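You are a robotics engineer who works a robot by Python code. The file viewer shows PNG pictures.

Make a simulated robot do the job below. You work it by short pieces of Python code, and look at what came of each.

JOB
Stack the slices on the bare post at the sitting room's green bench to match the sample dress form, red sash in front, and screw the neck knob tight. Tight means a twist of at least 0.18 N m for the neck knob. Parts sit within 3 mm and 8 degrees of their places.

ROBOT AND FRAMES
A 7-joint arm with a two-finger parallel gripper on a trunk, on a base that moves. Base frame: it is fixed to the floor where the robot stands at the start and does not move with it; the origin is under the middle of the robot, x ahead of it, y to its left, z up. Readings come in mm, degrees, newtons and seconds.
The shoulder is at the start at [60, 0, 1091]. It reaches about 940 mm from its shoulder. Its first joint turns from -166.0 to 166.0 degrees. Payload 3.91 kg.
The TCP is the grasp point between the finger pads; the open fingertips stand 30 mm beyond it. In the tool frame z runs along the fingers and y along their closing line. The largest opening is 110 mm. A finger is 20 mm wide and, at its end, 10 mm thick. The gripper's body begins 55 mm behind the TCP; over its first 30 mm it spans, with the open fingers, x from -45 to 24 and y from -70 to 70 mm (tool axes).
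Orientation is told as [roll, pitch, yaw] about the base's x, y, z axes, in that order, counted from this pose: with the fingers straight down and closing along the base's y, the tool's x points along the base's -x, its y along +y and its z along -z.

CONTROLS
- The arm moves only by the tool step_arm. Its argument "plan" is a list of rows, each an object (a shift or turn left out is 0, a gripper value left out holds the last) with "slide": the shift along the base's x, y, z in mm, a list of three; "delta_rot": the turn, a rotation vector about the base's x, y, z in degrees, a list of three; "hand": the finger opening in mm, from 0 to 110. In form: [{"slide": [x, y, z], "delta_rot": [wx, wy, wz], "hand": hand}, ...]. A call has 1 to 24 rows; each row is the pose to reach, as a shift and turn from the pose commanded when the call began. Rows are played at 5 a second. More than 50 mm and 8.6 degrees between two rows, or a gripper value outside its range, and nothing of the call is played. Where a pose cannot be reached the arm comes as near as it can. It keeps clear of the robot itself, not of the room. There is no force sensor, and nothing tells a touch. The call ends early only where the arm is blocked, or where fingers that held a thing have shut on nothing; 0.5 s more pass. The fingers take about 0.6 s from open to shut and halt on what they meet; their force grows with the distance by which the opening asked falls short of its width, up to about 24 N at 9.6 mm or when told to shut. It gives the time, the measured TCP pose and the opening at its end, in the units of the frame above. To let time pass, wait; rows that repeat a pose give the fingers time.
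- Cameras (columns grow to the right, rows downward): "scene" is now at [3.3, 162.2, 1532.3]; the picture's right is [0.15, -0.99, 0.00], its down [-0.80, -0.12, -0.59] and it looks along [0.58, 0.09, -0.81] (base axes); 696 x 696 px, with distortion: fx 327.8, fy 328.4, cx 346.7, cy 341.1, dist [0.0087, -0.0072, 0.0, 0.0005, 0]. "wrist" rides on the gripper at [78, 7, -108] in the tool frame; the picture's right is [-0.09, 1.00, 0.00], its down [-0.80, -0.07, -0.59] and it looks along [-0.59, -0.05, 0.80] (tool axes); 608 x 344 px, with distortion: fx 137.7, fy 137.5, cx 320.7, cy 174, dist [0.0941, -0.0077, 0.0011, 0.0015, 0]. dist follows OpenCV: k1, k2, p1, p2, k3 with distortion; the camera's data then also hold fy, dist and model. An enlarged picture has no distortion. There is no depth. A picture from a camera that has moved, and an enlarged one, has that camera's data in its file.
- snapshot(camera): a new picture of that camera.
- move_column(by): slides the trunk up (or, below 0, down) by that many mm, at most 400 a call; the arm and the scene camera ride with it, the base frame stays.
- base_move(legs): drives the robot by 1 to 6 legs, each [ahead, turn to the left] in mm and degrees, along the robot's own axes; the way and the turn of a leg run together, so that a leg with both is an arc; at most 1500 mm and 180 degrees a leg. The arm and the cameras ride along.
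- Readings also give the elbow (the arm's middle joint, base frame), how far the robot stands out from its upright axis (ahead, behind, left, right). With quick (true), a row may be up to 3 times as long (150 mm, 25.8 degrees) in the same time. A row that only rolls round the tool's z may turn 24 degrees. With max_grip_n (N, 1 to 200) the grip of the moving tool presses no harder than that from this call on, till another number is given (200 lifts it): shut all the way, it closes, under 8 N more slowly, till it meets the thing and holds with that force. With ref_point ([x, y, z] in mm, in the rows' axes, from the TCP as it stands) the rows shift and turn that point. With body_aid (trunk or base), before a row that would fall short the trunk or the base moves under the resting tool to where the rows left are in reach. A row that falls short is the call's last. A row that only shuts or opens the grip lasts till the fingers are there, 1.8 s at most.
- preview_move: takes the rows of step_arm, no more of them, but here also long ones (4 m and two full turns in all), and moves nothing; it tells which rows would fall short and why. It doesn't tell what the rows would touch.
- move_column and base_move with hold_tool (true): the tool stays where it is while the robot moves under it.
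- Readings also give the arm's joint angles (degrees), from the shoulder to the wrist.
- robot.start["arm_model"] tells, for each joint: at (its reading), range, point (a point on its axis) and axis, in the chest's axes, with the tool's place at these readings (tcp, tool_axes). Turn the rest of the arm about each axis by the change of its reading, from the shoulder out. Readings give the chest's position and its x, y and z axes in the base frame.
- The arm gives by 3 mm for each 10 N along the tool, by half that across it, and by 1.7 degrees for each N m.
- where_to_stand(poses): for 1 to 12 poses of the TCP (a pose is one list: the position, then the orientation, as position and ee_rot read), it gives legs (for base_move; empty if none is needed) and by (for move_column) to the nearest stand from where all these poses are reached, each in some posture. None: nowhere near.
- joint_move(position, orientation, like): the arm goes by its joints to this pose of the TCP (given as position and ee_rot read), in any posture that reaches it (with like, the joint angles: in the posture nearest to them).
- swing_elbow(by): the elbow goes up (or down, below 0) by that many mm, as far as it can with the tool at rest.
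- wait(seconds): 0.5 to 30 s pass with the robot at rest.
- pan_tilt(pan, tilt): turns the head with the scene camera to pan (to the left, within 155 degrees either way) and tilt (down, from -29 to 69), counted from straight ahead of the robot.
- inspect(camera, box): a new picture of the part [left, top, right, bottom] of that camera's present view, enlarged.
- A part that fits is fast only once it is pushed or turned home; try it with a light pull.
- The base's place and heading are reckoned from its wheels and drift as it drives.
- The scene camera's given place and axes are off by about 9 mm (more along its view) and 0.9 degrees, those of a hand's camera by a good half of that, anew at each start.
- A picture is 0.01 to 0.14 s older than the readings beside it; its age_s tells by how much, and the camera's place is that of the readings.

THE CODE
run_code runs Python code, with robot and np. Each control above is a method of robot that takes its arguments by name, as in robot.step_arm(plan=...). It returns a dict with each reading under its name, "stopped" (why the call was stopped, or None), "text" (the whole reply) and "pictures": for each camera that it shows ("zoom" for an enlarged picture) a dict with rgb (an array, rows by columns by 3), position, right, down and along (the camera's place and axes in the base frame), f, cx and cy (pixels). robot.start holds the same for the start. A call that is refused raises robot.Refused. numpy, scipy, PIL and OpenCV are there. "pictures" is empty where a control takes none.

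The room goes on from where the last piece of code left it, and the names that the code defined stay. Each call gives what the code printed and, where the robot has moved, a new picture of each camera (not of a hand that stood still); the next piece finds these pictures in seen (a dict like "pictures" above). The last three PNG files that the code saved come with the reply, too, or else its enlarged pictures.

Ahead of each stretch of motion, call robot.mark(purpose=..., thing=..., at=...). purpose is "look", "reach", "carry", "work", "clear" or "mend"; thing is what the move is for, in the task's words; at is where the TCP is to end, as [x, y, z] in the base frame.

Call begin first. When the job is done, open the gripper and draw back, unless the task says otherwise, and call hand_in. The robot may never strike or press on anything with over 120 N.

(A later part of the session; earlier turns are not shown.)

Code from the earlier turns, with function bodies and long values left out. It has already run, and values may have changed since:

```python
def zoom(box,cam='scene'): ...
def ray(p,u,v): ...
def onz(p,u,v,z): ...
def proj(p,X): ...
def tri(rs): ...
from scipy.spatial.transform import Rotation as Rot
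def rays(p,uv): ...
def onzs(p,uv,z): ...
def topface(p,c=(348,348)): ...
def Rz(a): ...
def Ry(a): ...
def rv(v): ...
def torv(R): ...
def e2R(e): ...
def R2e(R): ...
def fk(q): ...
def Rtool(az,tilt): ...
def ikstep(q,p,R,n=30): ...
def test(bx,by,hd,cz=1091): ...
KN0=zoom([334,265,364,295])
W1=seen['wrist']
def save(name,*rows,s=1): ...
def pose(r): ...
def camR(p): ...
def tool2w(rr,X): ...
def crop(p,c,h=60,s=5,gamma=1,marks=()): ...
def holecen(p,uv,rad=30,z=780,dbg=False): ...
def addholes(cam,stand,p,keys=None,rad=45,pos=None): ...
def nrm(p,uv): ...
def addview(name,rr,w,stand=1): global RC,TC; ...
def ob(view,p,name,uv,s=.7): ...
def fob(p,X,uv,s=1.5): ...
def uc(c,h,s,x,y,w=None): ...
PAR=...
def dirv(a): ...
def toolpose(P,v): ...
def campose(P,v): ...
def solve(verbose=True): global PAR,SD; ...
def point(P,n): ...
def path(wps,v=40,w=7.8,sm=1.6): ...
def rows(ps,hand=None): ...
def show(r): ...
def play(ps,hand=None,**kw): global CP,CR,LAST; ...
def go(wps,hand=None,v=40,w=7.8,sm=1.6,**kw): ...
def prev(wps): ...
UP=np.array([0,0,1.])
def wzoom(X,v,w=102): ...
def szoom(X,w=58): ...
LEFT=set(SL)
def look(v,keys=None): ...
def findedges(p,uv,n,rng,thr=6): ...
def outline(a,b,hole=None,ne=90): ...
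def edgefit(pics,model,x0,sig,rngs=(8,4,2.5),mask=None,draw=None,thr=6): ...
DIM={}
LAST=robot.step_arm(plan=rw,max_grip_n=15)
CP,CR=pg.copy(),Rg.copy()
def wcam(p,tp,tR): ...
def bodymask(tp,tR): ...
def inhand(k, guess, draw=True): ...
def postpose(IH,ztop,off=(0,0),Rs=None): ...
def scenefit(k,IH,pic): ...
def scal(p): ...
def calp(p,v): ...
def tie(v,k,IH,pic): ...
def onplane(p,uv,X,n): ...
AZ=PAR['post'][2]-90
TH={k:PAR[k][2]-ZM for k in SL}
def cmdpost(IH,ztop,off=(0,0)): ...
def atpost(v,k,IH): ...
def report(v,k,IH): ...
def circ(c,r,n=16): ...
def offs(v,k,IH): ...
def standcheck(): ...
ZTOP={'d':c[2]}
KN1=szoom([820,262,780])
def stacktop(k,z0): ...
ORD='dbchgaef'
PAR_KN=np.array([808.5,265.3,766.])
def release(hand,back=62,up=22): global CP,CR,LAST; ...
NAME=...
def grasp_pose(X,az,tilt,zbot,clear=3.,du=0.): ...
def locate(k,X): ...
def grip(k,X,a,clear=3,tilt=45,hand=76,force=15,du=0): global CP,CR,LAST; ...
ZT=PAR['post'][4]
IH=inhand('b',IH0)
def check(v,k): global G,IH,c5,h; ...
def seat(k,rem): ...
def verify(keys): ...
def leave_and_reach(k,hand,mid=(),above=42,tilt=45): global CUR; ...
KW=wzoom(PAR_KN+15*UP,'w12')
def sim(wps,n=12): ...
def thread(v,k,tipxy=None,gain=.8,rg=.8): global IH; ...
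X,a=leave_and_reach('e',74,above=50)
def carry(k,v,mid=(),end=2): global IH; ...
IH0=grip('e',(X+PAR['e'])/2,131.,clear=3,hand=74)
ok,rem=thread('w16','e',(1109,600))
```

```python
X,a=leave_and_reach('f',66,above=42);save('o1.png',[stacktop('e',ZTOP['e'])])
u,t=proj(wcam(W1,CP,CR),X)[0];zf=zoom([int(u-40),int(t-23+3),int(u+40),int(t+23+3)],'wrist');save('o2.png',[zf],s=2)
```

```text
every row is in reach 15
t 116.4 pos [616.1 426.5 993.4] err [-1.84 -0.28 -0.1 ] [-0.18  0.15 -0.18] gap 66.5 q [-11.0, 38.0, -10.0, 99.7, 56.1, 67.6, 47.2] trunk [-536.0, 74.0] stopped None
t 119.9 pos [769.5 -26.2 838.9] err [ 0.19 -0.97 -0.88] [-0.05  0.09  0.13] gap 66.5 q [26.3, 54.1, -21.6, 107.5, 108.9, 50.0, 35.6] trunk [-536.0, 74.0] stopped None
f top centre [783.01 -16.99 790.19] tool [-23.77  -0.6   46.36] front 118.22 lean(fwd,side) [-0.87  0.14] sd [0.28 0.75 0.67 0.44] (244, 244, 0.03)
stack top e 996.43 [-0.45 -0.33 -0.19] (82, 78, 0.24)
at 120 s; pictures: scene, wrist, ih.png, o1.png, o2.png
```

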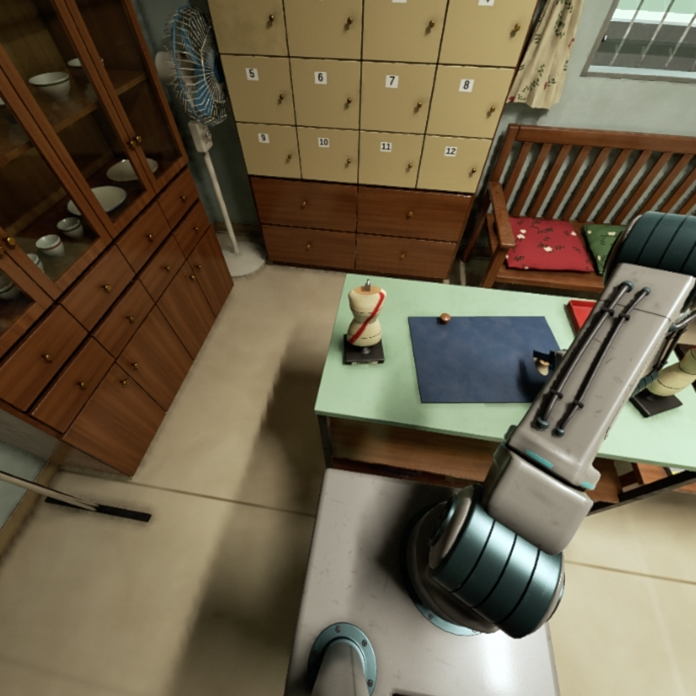

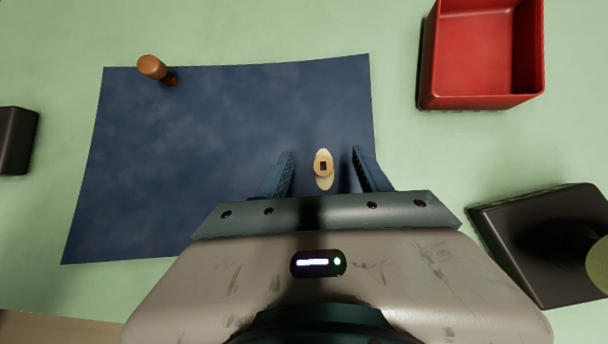

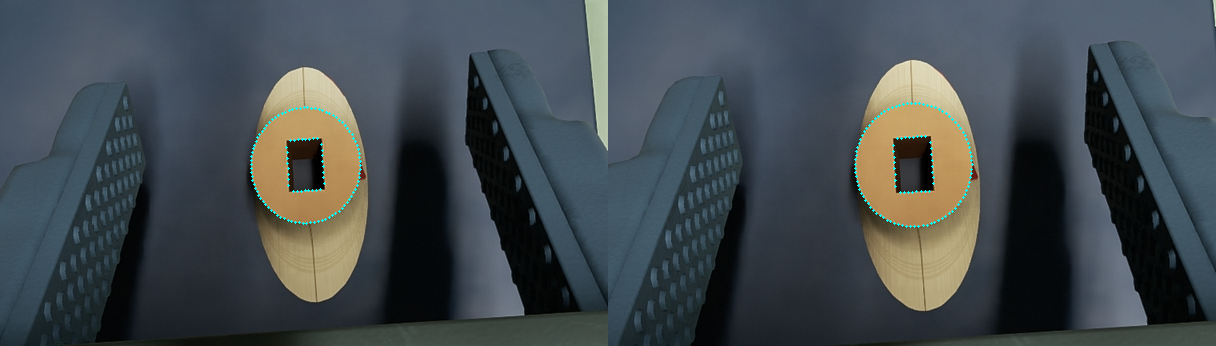

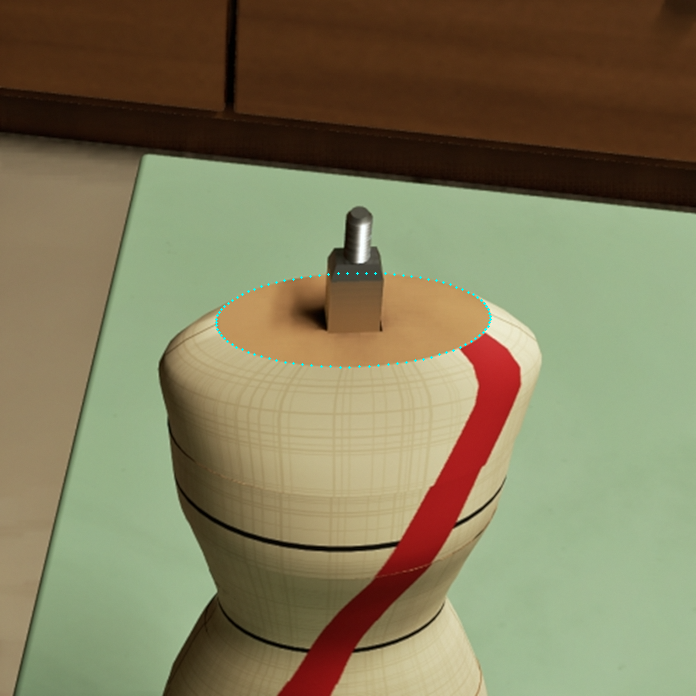

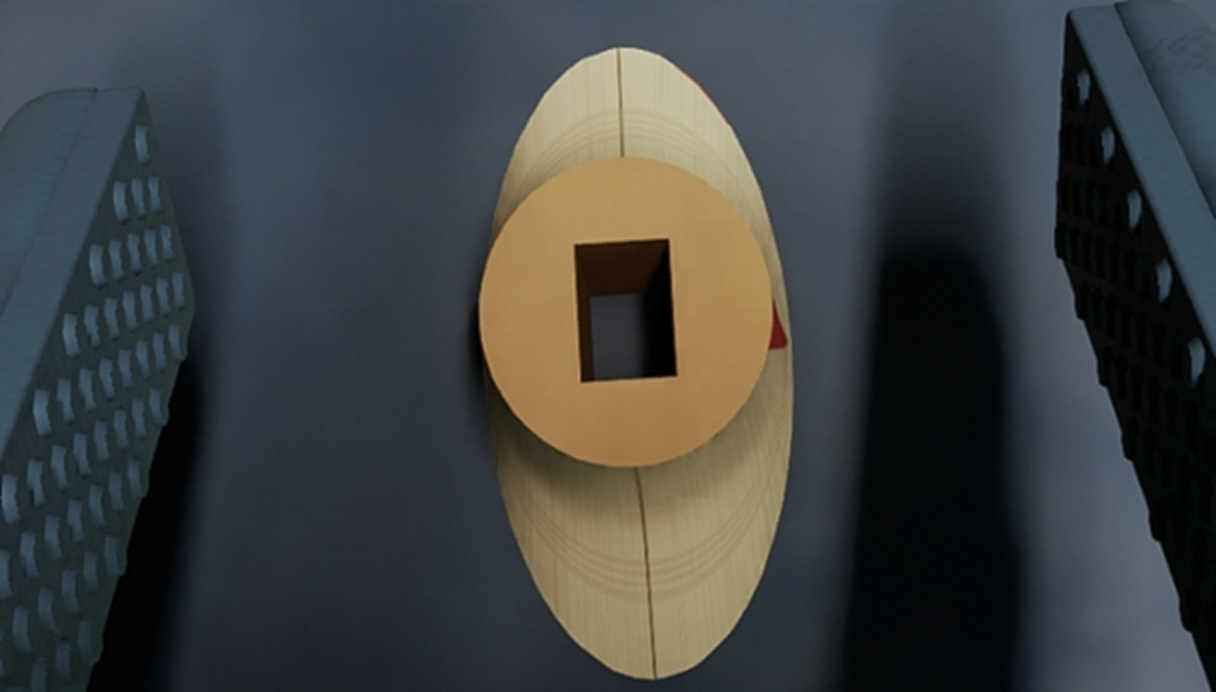

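```python
TH['f']=22.2
def cmdpostF(IH,ztop):
    p,R=postpose(IH,ztop,Rs=Rz(PAR['post'][2]+180));return p-np.array([0,.3,-.3]),R
Xf=(X+PAR['f'])/2
pg,Rg=grasp_pose(Xf,118.6-90,45,Xf[2]-TH['f'],3)
IHg=(Rg.T@(Xf-pg),Rg.T@Rz(118.6));a_=cmdpostF(IHg,ZT+TH['f']+22)
midf=[(np.array([735,90,950.]),Rtool(118,38)),(np.array([675,280,1080.]),Rtool(209,30))]
wp=[(pg,Rg),(pg+45*UP,Rg),*midf,a_,cmdpostF(IHg,ZTOP['e']+TH['f'])];prev(wp);sim(wp)
```

```text
would fall short: row 4, 5 (row 4: joint 5, 7 at its end (1 is at the shoulder); short by 9.0 mm and 10.0 degrees; another posture of the arm reaches the last pose; with body_aid the robot looks for a place from which the rows are in reach)
[ 43.  57.  -0. 105. 109.  37.  24.] 0 0 elbow [ 513.  -34. 1265.] wrist [643. -94. 944.]
[ 43.  51.   0. 107. 104.  35.  30.] 0 0 elbow [ 494.  -27. 1300.] wrist [643. -94. 989.]
[31. 49.  0. 81. 29. 78. 37.] 0 0 elbow [ 509.   39. 1309.] wrist [ 794.  -21. 1112.]
[-2. 39.  2. 74. -5. 96. -6.] 0 0 elbow [ 454.  201. 1362.] wrist [ 765.  330. 1258.]
[-35.  36.   2.  85. -41.  85. -51.] 0 0 elbow [ 352.  312. 1375.] wrist [ 530.  578. 1227.]
[-37.  40.  -0.  87. -41.  79. -47.] 0 0 elbow [ 359.  331. 1357.] wrist [ 530.  578. 1173.]
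at 120 s; pictures: scene, wrist
```

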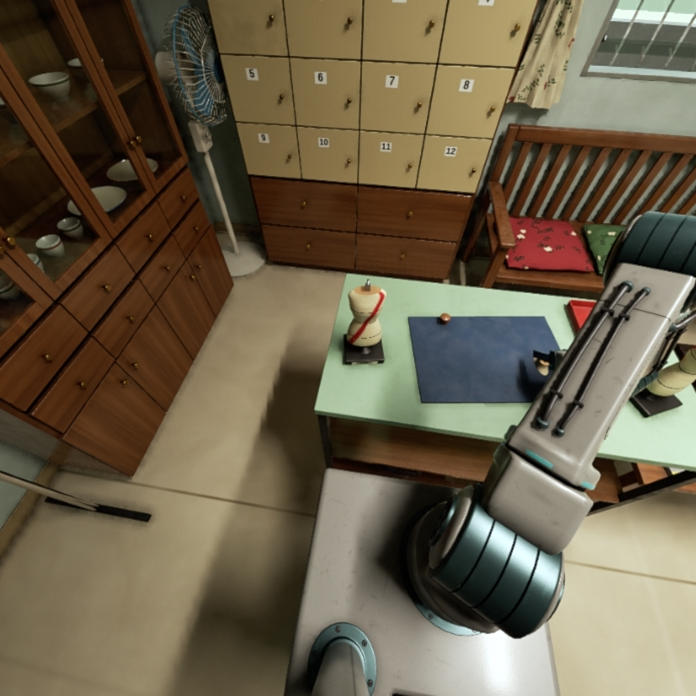

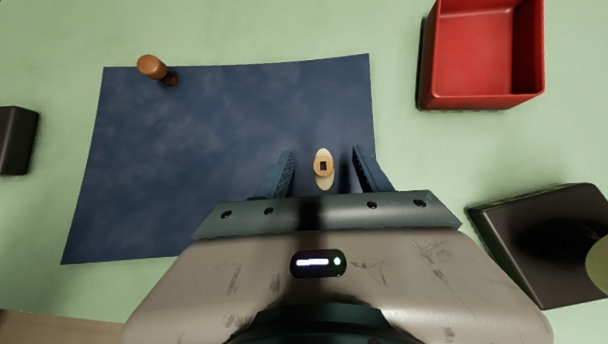

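```python
def rows(ps,hand=None):
    o=[];last=np.zeros(3)
    for p,R in ps:
        w=torv(R@CR.T);n=np.linalg.norm(w)
        if n>1e-6:w=min([w*(1+360*j/n) for j in (-1,0,1)],key=lambda u:np.linalg.norm(u-last))
        last=w;d=dict(slide=(p-CP).round(3).tolist(),delta_rot=w.round(4).tolist())
        if hand is not None:d['hand']=float(hand)
        o.append(d)
    return o
t=robot.preview_move(plan=rows(wp))['text'];print(t)
if 'every row' in t: IH0=grip('f',Xf,118.6,clear=3,hand=50)
```

```text
every row is in reach
t 122.0 pos [768.3 -24.1 799.5] err [-1.64  0.37  0.94] [-0.03  0.21 -0.03] gap 28.6 q [27.0, 59.2, -20.1, 105.6, 113.3, 50.3, 31.7] trunk [-536.0, 74.0] stopped None
f top centre [782.64 -17.05 789.2 ] tool [ 3.77 -0.43 17.01] front 118.53 lean(fwd,side) [-0.29  1.37] sd [0.18 0.47 0.4  0.35] (242, 242, 0.04)
at 122 s; pictures: scene, wrist, ih.png
```

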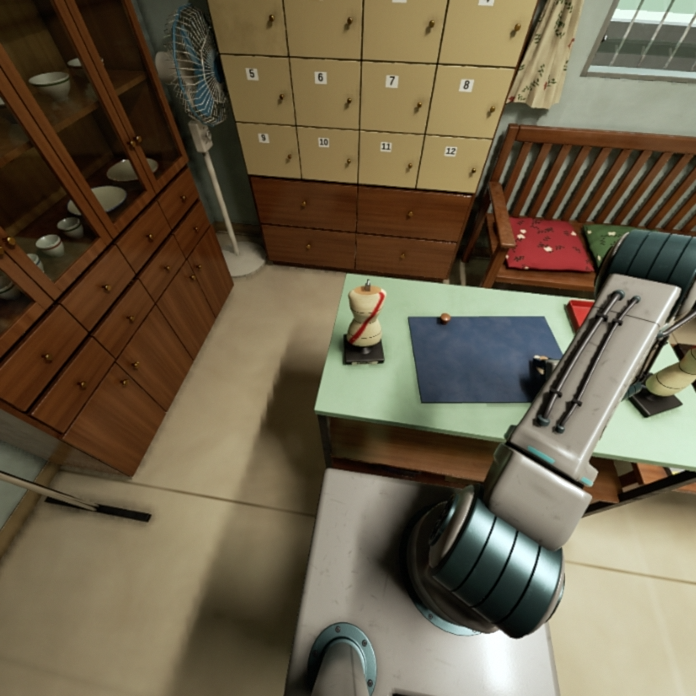

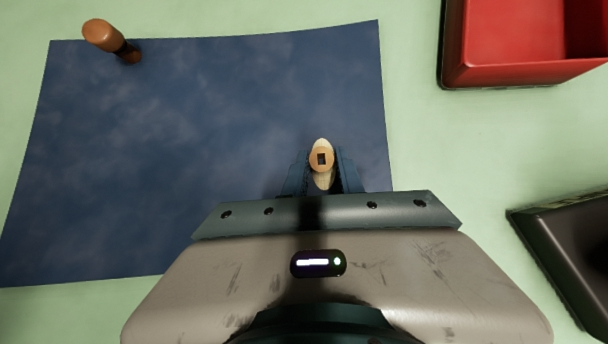

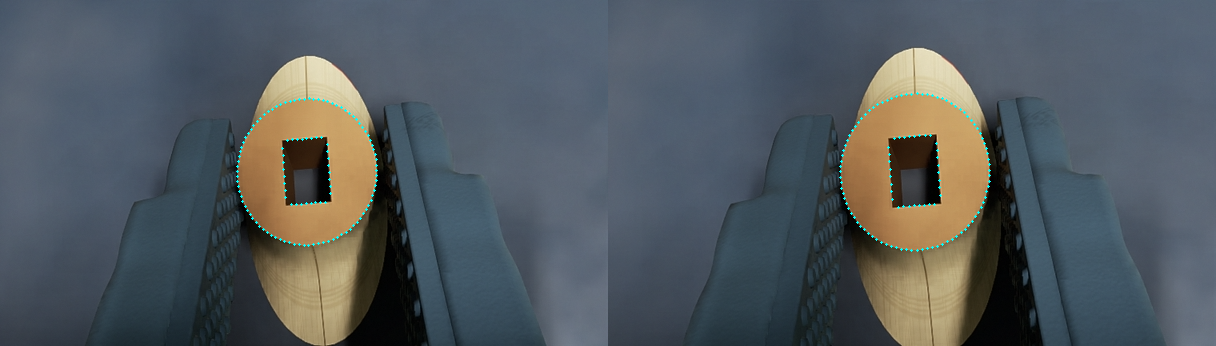

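```python
def inhandF(guess):
    c=CP+CR@guess[0];Rs=CR@guess[1];u,t=proj(wcam(W1,CP,CR),c)[0];pics=[]
    for w in (124,102):
        hh=w*344/608;pics.append(wcam(zoom([int(u-w/2),int(t+4-hh/2),int(u+w/2),int(t+4+hh/2)],'wrist'),CP,CR))
    P,T=outline(*DIM['f'][1:]);P2,T2=outline(*DIM['e'][1:]);k=np.abs(P2[:90,1])>17
    P=np.vstack([P,P2[:90][k]-TH['f']*UP]);T=np.vstack([T,T2[:90][k]])
    def m(x):
        R=rv(x[3:])@Rs;return P@R.T+c+x[:3],T@R.T
    x,sd,q,ims=edgefit(pics,m,np.zeros(6),np.array([5,5,3,4,4,5.]),rngs=(12,6,3,2),mask=bodymask(CP,CR))
    Rs=rv(x[3:])@Rs;c=c+x[:3];az=np.degrees(np.arctan2(CR[1,2],CR[0,2]))
    print('f top centre',c,'tool',CR.T@(c-CP),'back',round(np.degrees(np.arctan2(Rs[1,0],Rs[0,0]))%360,2),'lean(fwd,side)',np.degrees([Rs[:,2]@dirv(az),Rs[:,2]@dirv(az+90)]),'sd',sd[2:],q)
    save('ih.png',ims);return CR.T@(c-CP),CR.T@Rs
IH0=inhandF(IH0)
a_=cmdpostF(IH0,ZT+TH['f']+20)
robot.mark(purpose='carry',thing=NAME['f'],at=cmdpostF(IH0,ZTOP['e']+TH['f'])[0].tolist())
ps=path([(CP+45*UP,CR,22),*midf,(a_[0]+6*UP,a_[1]),a_],w=8.2);print(len(ps))
play(ps[:19]);play(ps[19:]);IH=inhandF(IH0)
save('o1.png',[szoom(CP+CR@IH[0]-20*UP,80)])
```

```text
f top centre [782.58 -17.09 789.42] tool [ 3.89 -0.42 16.8 ] back 118.51 lean(fwd,side) [-0.32  1.12] sd [0.08 0.06 0.06 0.07] (355, 355, 0.24)
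37
t 126.3 pos [ 705.3  179.6 1011.1] err [-1.37 -0.13 -0.29] [ 0.05 -0.05  0.15] gap 28.6 q [3.7, 45.8, -19.6, 77.9, 24.0, 92.4, 8.7] trunk [-536.0, 74.0] stopped None
t 130.3 pos [ 601.7  453.2 1078.2] err [-0.41  1.11 -2.45] [0.07 0.02 0.13] gap 28.5 q [-37.1, 35.8, -0.1, 86.0, -40.2, 82.5, -49.9] trunk [-536.0, 74.0] stopped None
f top centre [ 609.95  439.77 1071.32] tool [ 3.81 -0.43 16.9 ] back 30.02 lean(fwd,side) [-0.04 -0.02] sd [0.08 0.06 0.06 0.07] (343, 339, 0.24)
at 130 s; pictures: scene, wrist, ih.png, o1.png
```

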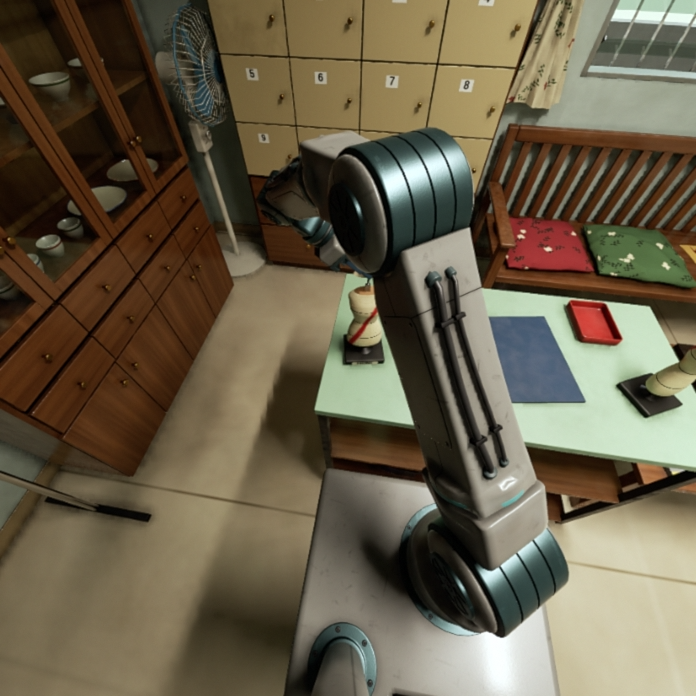

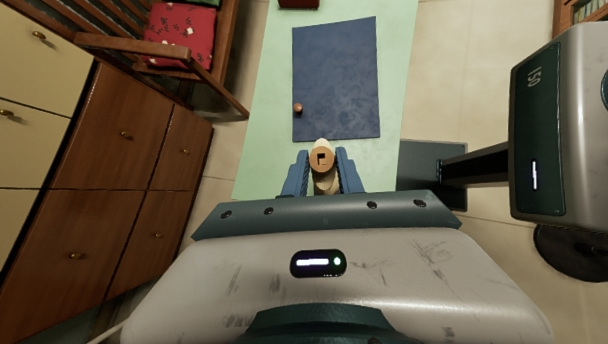

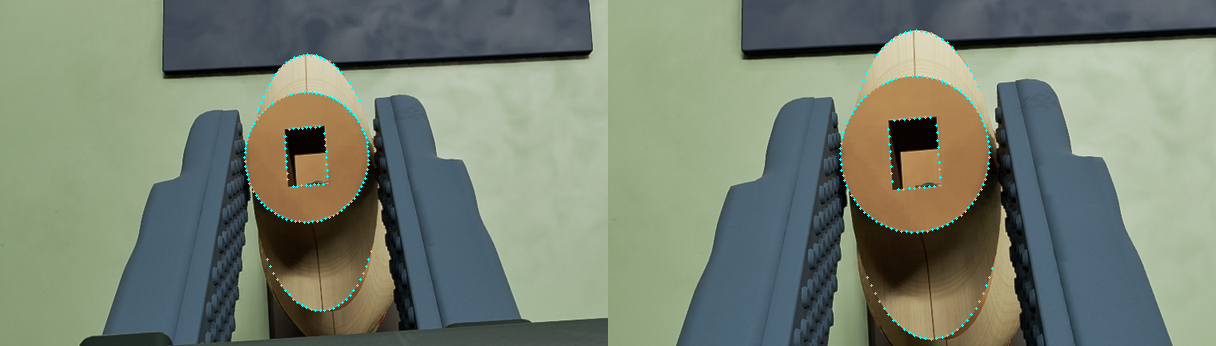

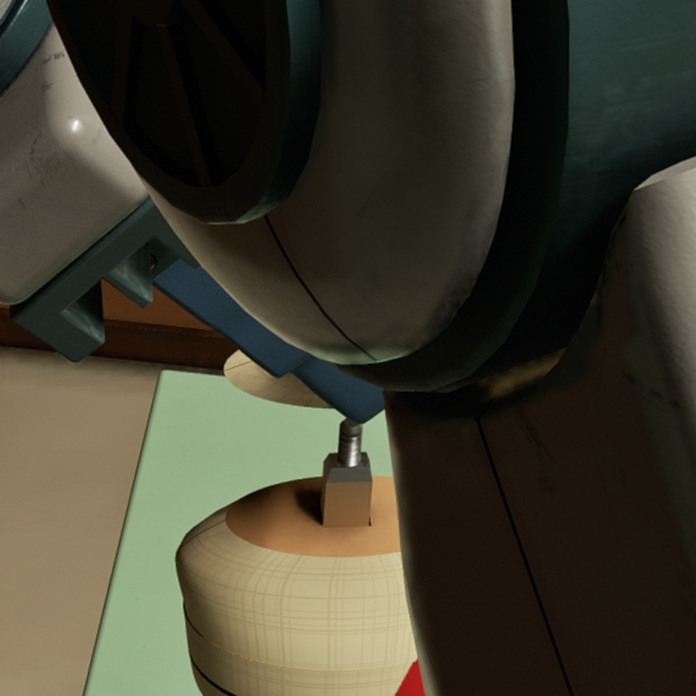

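```python
go([(CP-16*UP,CR,7)],sm=1.2);IH=inhandF(IH);look('w17',[]);tp,tR=toolpose(PAR,'w17');print(tp-CP)
cf=tp+tR@IH[0];h=wzoom(cf,'w17');q=calp(h,'w17');c5=proj(q,cf)[0];G=szoom(cf-20*UP,64)
print((cf-point(PAR,'tip'))@Rz(PAR['post'][2]))
P2,_=outline(*DIM['e'][1:]);P2=(P2[:90]-TH['f']*UP)@(tR@IH[1]).T+cf
save('o1.png',[crop(G,(348,348),348,1,1,proj(scal(G),P2[::3])),crop(h,c5,58,6,.55,proj(q,circ(point(PAR,'tip'),2.1)))])
```

```text
t 131.4 pos [ 600.8  452.8 1064.5] err [-1.31  0.71 -0.15] [-0.02 -0.03  0.23] gap 28.5 q [-37.1, 36.7, -0.2, 86.9, -40.4, 81.1, -48.6] trunk [-536.0, 74.0] stopped None
f top centre [ 609.95  439.77 1055.33] tool [ 3.82 -0.43 16.89] back 30.08 lean(fwd,side) [ 0.02 -0.03] sd [0.08 0.07 0.07 0.08] (344, 337, 0.22)

[-0.64 -0.27 -0.4 ]
[ 0.77  0.2  25.72]
at 131 s; pictures: scene, wrist, ih.png, o1.png
```

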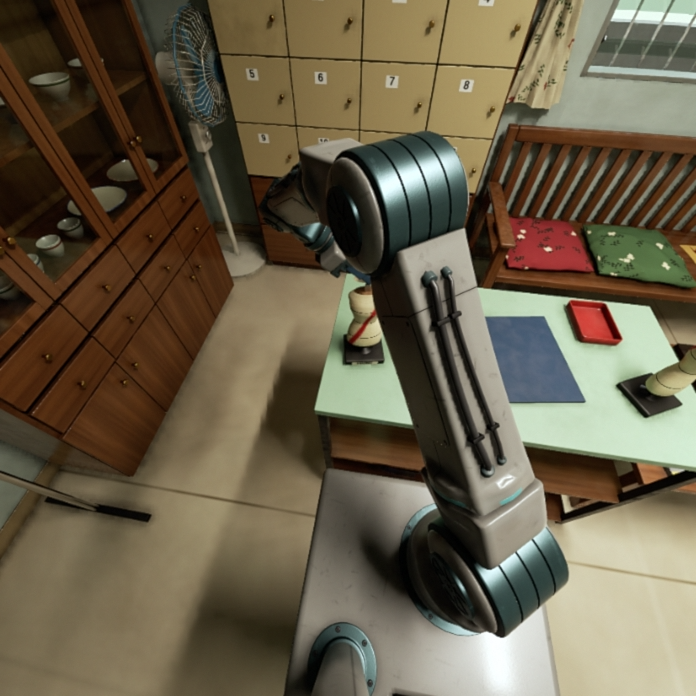

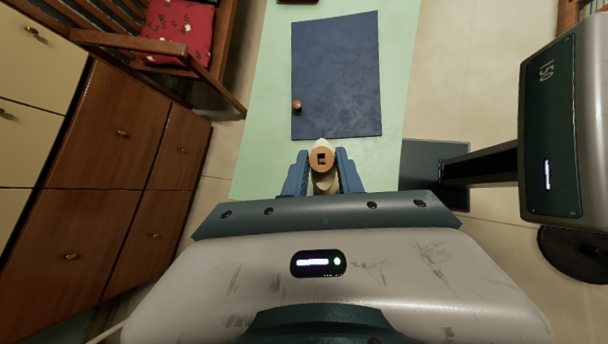

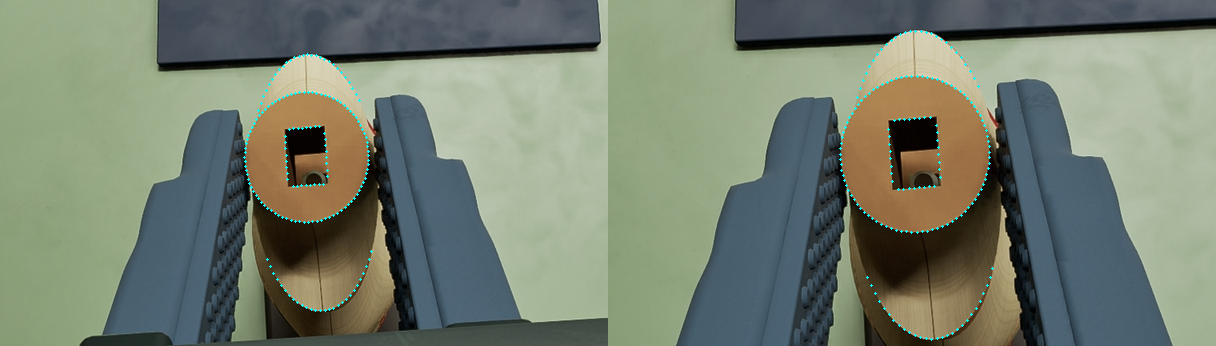

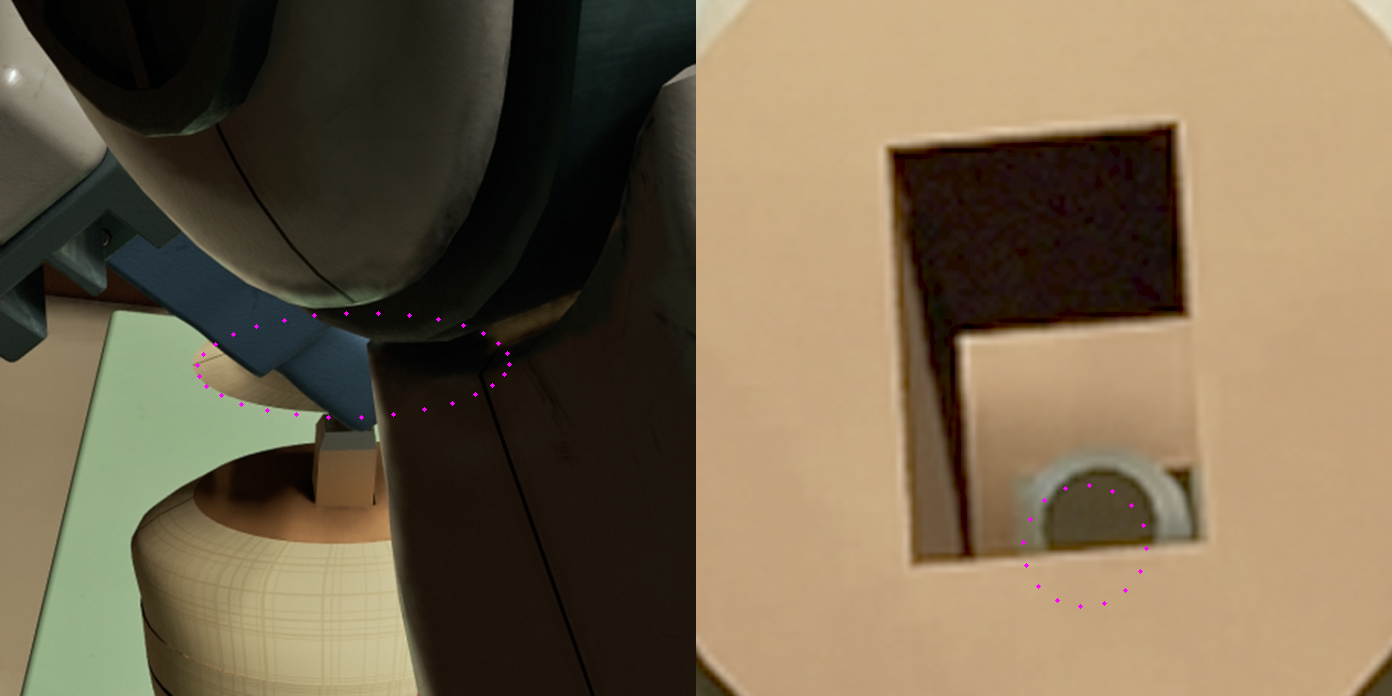

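```python
tipw=onz(q,*uc(c5,58,6,1099,524),ZT);o=cf-tipw;print(o@Rz(PAR['post'][2]))
ZTOP['e']=996.7;dz=cf[2]-(ZTOP['e']+TH['f']);p1=CP-.8*np.r_[o[:2],0];print(dz)
go([(p1-3*UP,CR,3),(p1-24*UP,CR,5)],sm=1);I2=inhandF(IH)
if np.linalg.norm(I2[0]-IH[0])<1 and LAST['position'][2]-CP[2]<2.3:
    go([(p1-(dz+.3)*UP,CR,5)],sm=1);I2=inhandF(IH)
save('o1.png',[szoom(np.r_[PAR['post'][:2],1005],64)]);print(standcheck() is None)
```

```text
[ 0.25 -0.56 26.  ]
36.044969536817234
t 133.0 pos [ 602.4  452.1 1040. ] err [-0.1   0.3  -0.65] [ 0.02 -0.09  0.3 ] gap 28.5 q [-37.2, 38.5, -0.3, 88.2, -40.7, 78.7, -46.6] trunk [-536.0, 74.0] stopped None
f top centre [ 610.43  439.34 1031.26] tool [ 3.88 -0.42 17.06] back 30.01 lean(fwd,side) [ 0.09 -0.05] sd [0.08 0.07 0.07 0.07] (339, 330, 0.23)
t 134.0 pos [ 600.8  452.8 1028.8] err [-1.7  1.   0.5] [-0.05  0.03  0.16] gap 28.5 q [-37.2, 39.5, -0.3, 88.5, -40.9, 77.8, -45.8] trunk [-536.0, 74.0] stopped None
f top centre [ 610.44  439.32 1018.83] tool [ 3.83 -0.42 17.14] back 30.04 lean(fwd,side) [ 0.06 -0.02] sd [0.08 0.06 0.06 0.07] (343, 342, 0.24)
stand shift px [([0.0, 0.2], 1.0), ([0.2, 0.2], 1.0)]
False
at 134 s; pictures: scene, wrist, ih.png, o1.png
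```

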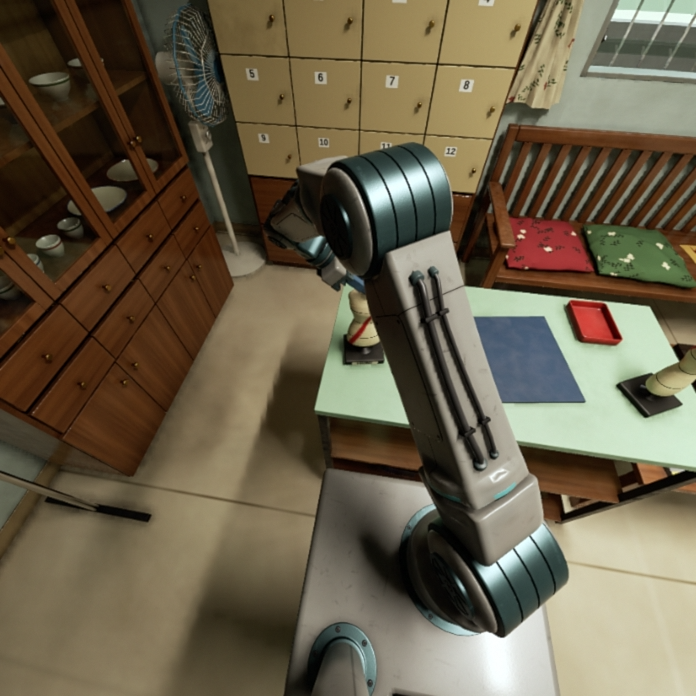

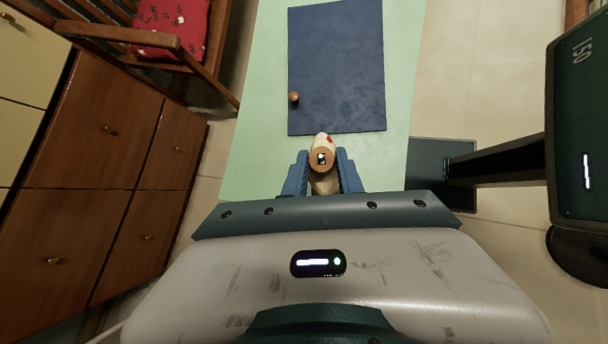

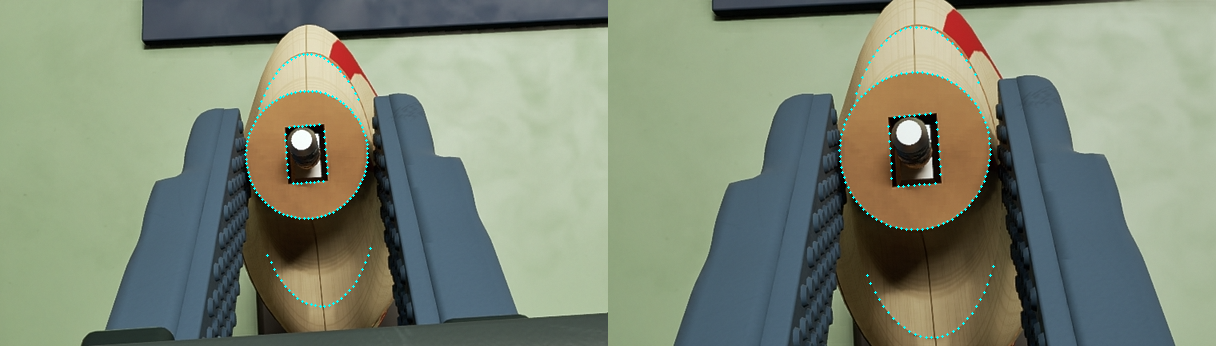

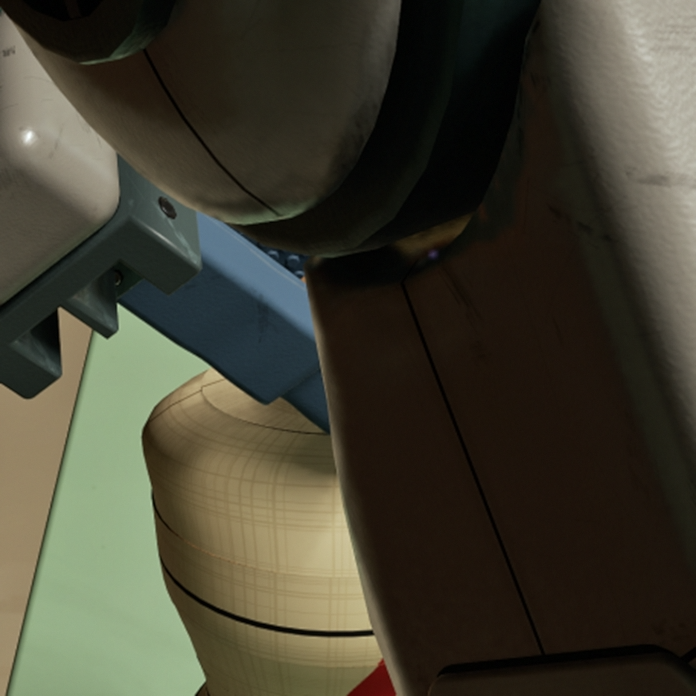

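```python
look('w18',[]);KW2=wzoom(PAR_KN+15*UP,'w18')
def knobpts(p,c,R,g):
    # outline parts that this camera sees; g = stem radius, head radius, head's lower and upper rim heights
    d=R.T@(p['position']-c);a0=np.degrees(np.arctan2(d[1],d[0]));P=[];T=[]
    for r,hh,rg in ((g[0],0,np.arange(-54,55,6)),(g[1],g[2],np.r_[-84:-35:6,36:85:6]),(g[1],g[3],np.arange(96,265,6))):
        for a in rg:P.append(r*dirv(a0+a)+hh*UP);T.append(dirv(a0+a+90))
    return np.array(P)@R.T+c,np.array(T)@R.T
def multifit(pics,fn,x0,sig,rngs=(10,6,3,2),thr=4):
    n=len(fn(pics[0],np.array(x0,float))[0])
    def m(x):
        o=[fn(p,x) for p in pics];return np.vstack([a[0] for a in o]),np.vstack([a[1] for a in o])
    x,sd,q,_=edgefit(pics,m,x0,sig,rngs=rngs,mask=lambda j,p,P:np.arange(len(P))//n==j,thr=thr)
    ims=[]
    for p in pics:
        uv=proj(p,fn(p,x)[0]);big=np.ptp(uv,axis=0).max();hh,s=(150,2) if big>170 else (100,3) if big>85 else (50,6)
        ims.append(crop(p,(uv.max(0)+uv.min(0))/2,hh,s,.6,uv))
    return x,sd,q,ims
pics=[scal(KN1),calp(KN0,'s0'),calp(KW,'w12')]
x,sd,qq,ims=multifit(pics,lambda p,x:knobpts(p,np.r_[x[:2],766.3],np.eye(3),x[2:]),[808.5,265.3,11,15.5,17,26],np.array([3,3,2,2,3,3.]))
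print(x,sd,qq);KG=x[2:];PAR_KN=np.r_[x[:2],766.3]
x,sd,qq,im2=multifit([calp(KW2,'w18')],lambda p,x:knobpts(p,np.r_[x[:2],766.3],np.eye(3),KG),PAR_KN[:2],np.array([3,3.]));print(x,qq)
save('o1.png',ims[:2],ims[2:]+im2)
pk=PAR_KN+40*UP;Rk=Rtool(335,0)
wp=[(CP+58*UP,CR,25),(np.array([700,360,1085.]),Rtool(316,16)),(pk+42*UP,Rk)]
ex=[(pk,Rk),(np.r_[PAR['post'][:2],1085],Rtool(15,0))]
prev(wp+ex);sim(wp+ex)
```

```text
[808.5  264.63  10.66  14.6   17.59  27.44] [0.08 0.04 0.09 0.05 0.16 0.1 ] (168, 132, 0.51)
[808.78 263.83] (54, 47, 0.23)
every row is in reach
[-37.  35.   0.  85. -40.  83. -51.] 0 0 elbow [ 346.  312. 1379.] wrist [ 528.  575. 1232.]
[-13.  28.   2.  89. -19.  61. -94.] 0 0 elbow [ 385.  218. 1407.] wrist [ 659.  399. 1282.]
[   6.   58.    3.   74.   -4.   48. -138.] 0 0 elbow [ 536.  183. 1261.] wrist [ 809.  265. 1053.]
[   4.   62.    0.   73.   -0.   45. -140.] 0 0 elbow [ 545.  195. 1234.] wrist [ 809.  265. 1011.]
[ -19.   26.    2.   92.   -1.   63. -155.] 0 0 elbow [ 359.  228. 1417.] wrist [ 610.  440. 1290.]
at 134 s; pictures: scene, wrist, o1.png
```

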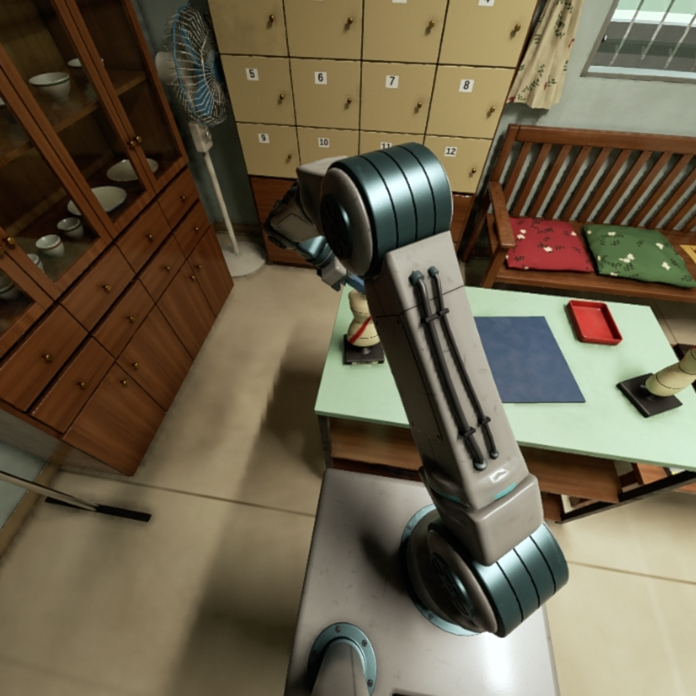

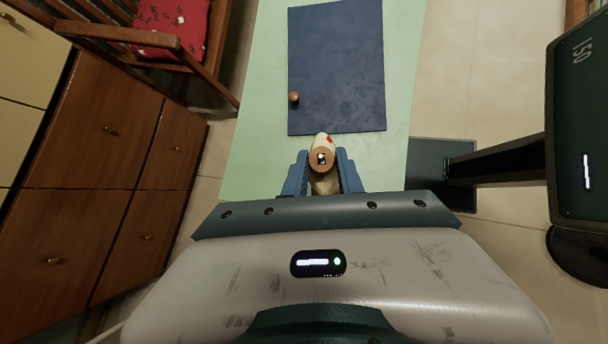

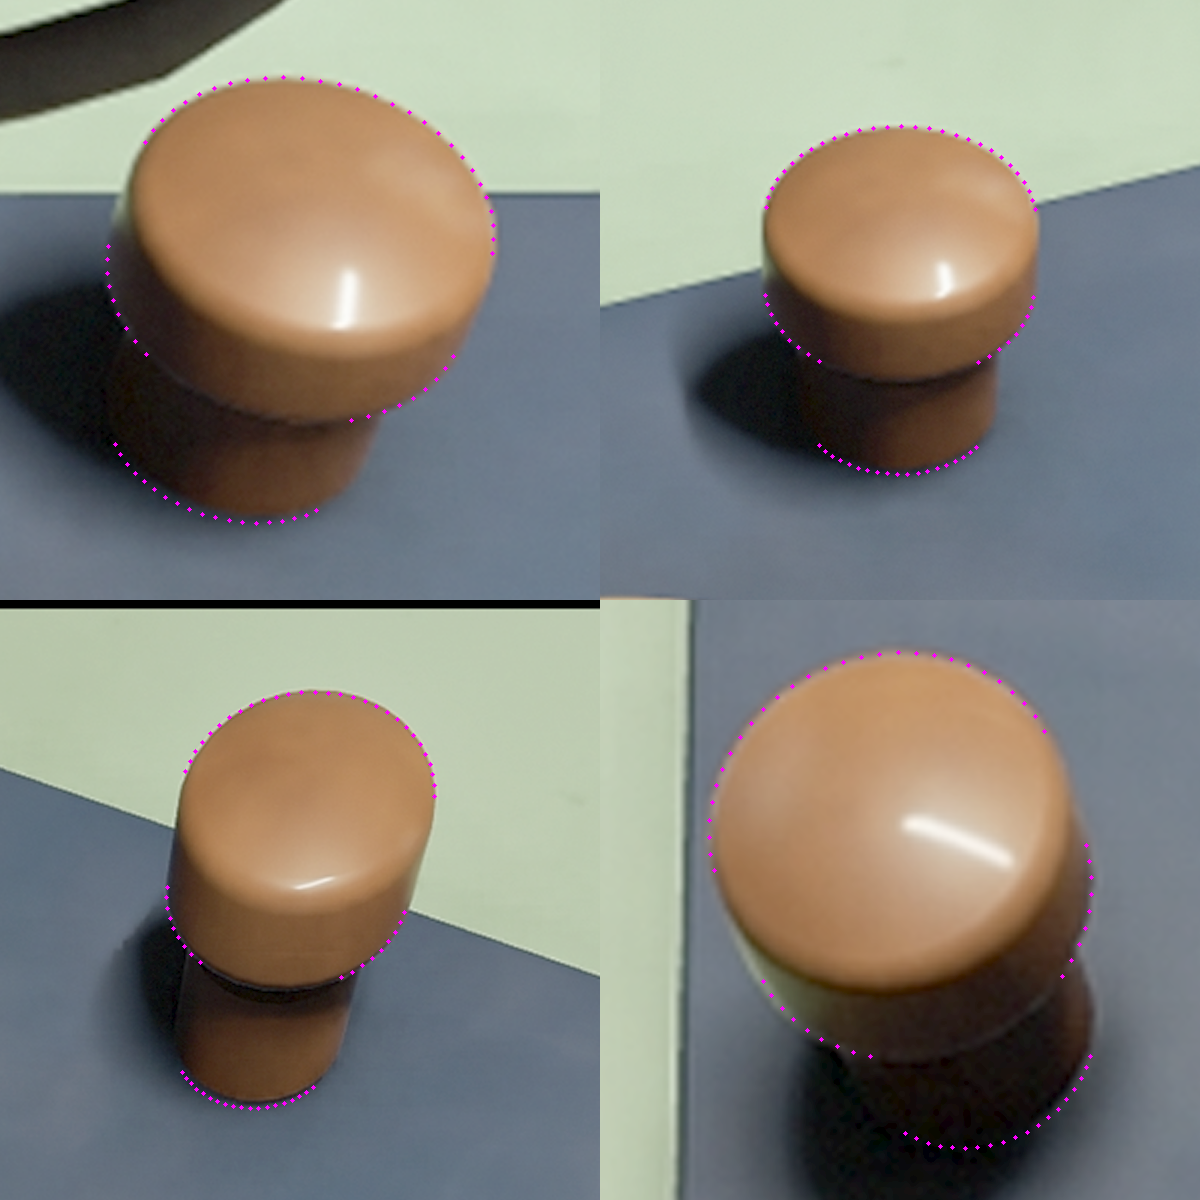

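```python
KG=np.array([10.5,14.7,17.,26.9]);PAR_KN=np.array([808.5,264.4,766.8]);pk=PAR_KN+41*UP
wp=[(CP+58*UP,CR,22),(np.array([700,360,1085.]),Rtool(316,16)),(pk+32*UP,Rk)]
robot.mark(purpose='clear',thing=NAME['f'],at=wp[0][0].tolist());play([(CP.copy(),CR.copy())],52)
robot.mark(purpose='reach',thing='neck knob',at=pk.tolist());go(wp,hand=52)
def knobcam(c,R=np.eye(3),free=True):
    u,t=proj(wcam(W1,CP,CR),c+16*UP)[0];p=wcam(zoom([int(u-51),int(t-29),int(u+51),int(t+29)],'wrist'),CP,CR)
    x,sd,qq,ims=multifit([p],lambda p,x:knobpts(p,c+x[:3],rv([x[3],x[4],0])@R,KG),np.zeros(5),np.array([3,3,.6,.2,.2]),rngs=(14,8,4,2))
    print('knob foot',c+x[:3],'tool',CR.T@(c+x[:3]-CP),x[3:],qq);return c+x[:3],ims[0],p
kc,im,_=knobcam(PAR_KN);im2=stacktop('f',1019);save('o1.png',[im]);save('o2.png',[im2])
```

```text
t 134.7 pos [ 601.1  452.5 1028.3] err [-1.4  0.7 -0. ] [-0.05  0.03  0.16] gap 51.6 q [-37.1, 39.6, -0.3, 88.6, -40.9, 77.7, -45.8] trunk [-536.0, 74.0] stopped None
t 138.4 pos [808.  263.4 840.3] err [-0.5 -1.   0.5] [ 0.09 -0.04 -0.2 ] gap 51.6 q [13.0, 59.4, 15.6, 75.1, -18.1, 47.8, -128.8] trunk [-536.0, 74.0] stopped None
knob foot [808.59 266.81 765.69] tool [-0.93 -2.23 74.11] [-0.08 -0.01] (61, 57, 0.23)
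stack top f 1018.64 [-0.36  0.45 -0.08] (87, 85, 0.24)
at 138 s; pictures: scene, wrist, o1.png, o2.png
```

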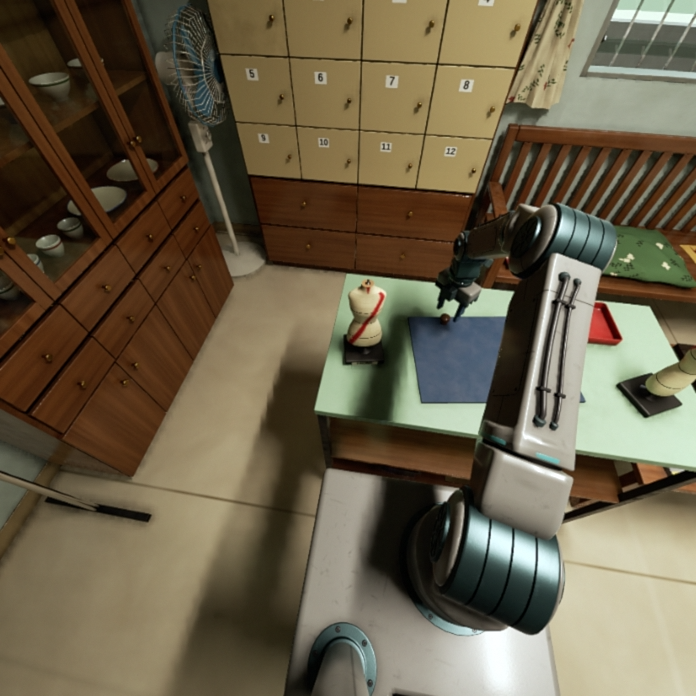

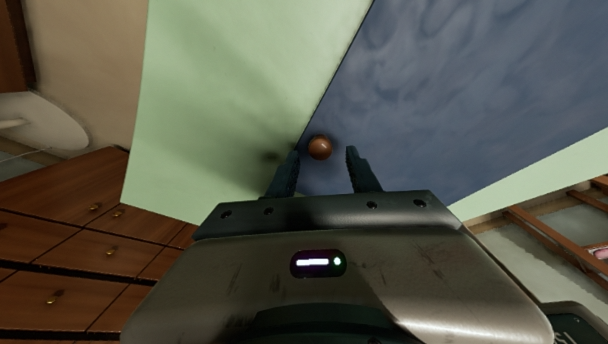

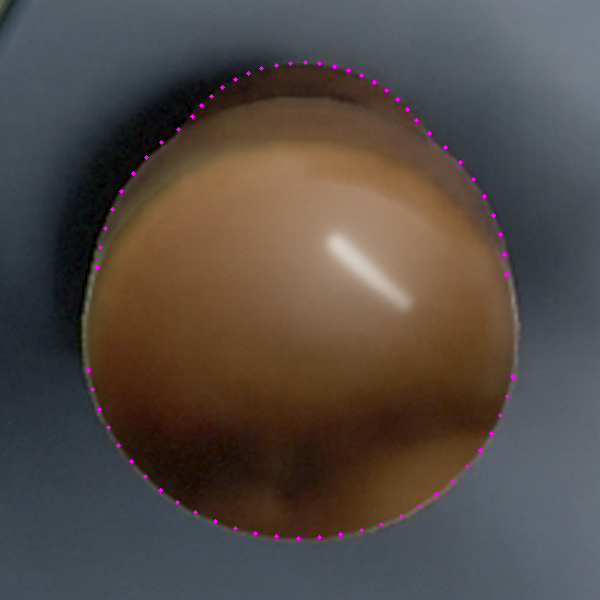

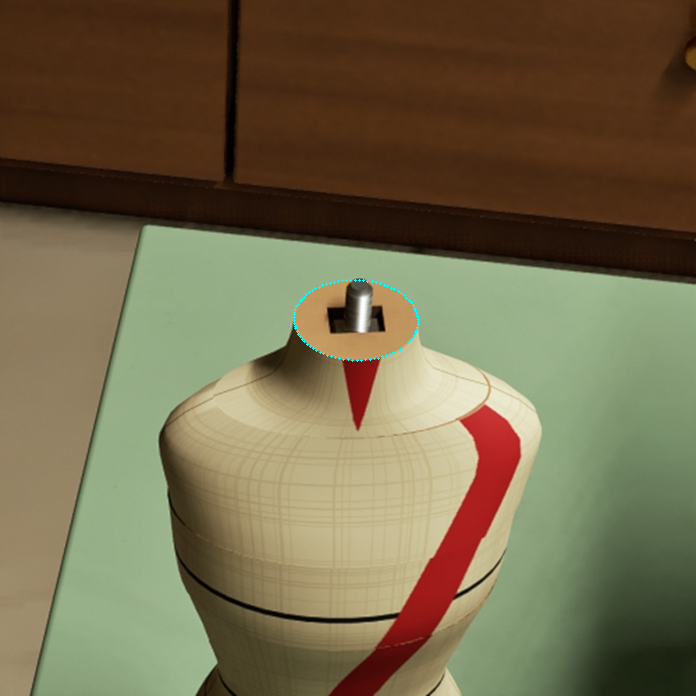

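```python
pk=np.array([808.7,266.3,807.2]);go([(pk,Rk,12)],hand=52,sm=1.2)
kc,im,_=knobcam(np.r_[pk[:2],766.2]);d=kc-CP;d[2]=0
ps=[(CP+d,CR)];LAST=robot.step_arm(plan=rows(ps,0)*4,max_grip_n=15);CP=CP+d;show(LAST)
kc,im2,_=knobcam(np.r_[CP[:2],766.2]);KH=CR.T@(kc-CP)
save('o1.png',[im,im2]);save('o2.png',[szoom(kc+20*UP)])
```

```text
t 139.5 pos [806.4 266.6 806.9] err [-2.3  0.3 -0.3] [ 0.05 -0.13 -0.2 ] gap 51.6 q [12.3, 62.9, 15.0, 73.9, -18.8, 45.5, -128.1] trunk [-536.0, 74.0] stopped None
knob foot [805.33 266.88 766.3 ] tool [-3.3  0.9 40.9] [ 6.86 11.17] (57, 43, 0.56)
t 140.6 pos [804.5 266.6 807.1] err [-0.83 -0.28 -0.1 ] [ 0.05 -0.13 -0.2 ] gap 28.7 q [12.2, 62.5, 14.9, 75.0, -18.9, 44.8, -127.8] trunk [-536.0, 74.0] stopped None
knob foot [805.73 267.79 765.8 ] tool [-0.02 -1.   41.4 ] [8.05 3.48] (34, 27, 0.67)
at 141 s; pictures: scene, wrist, o1.png, o2.png
```

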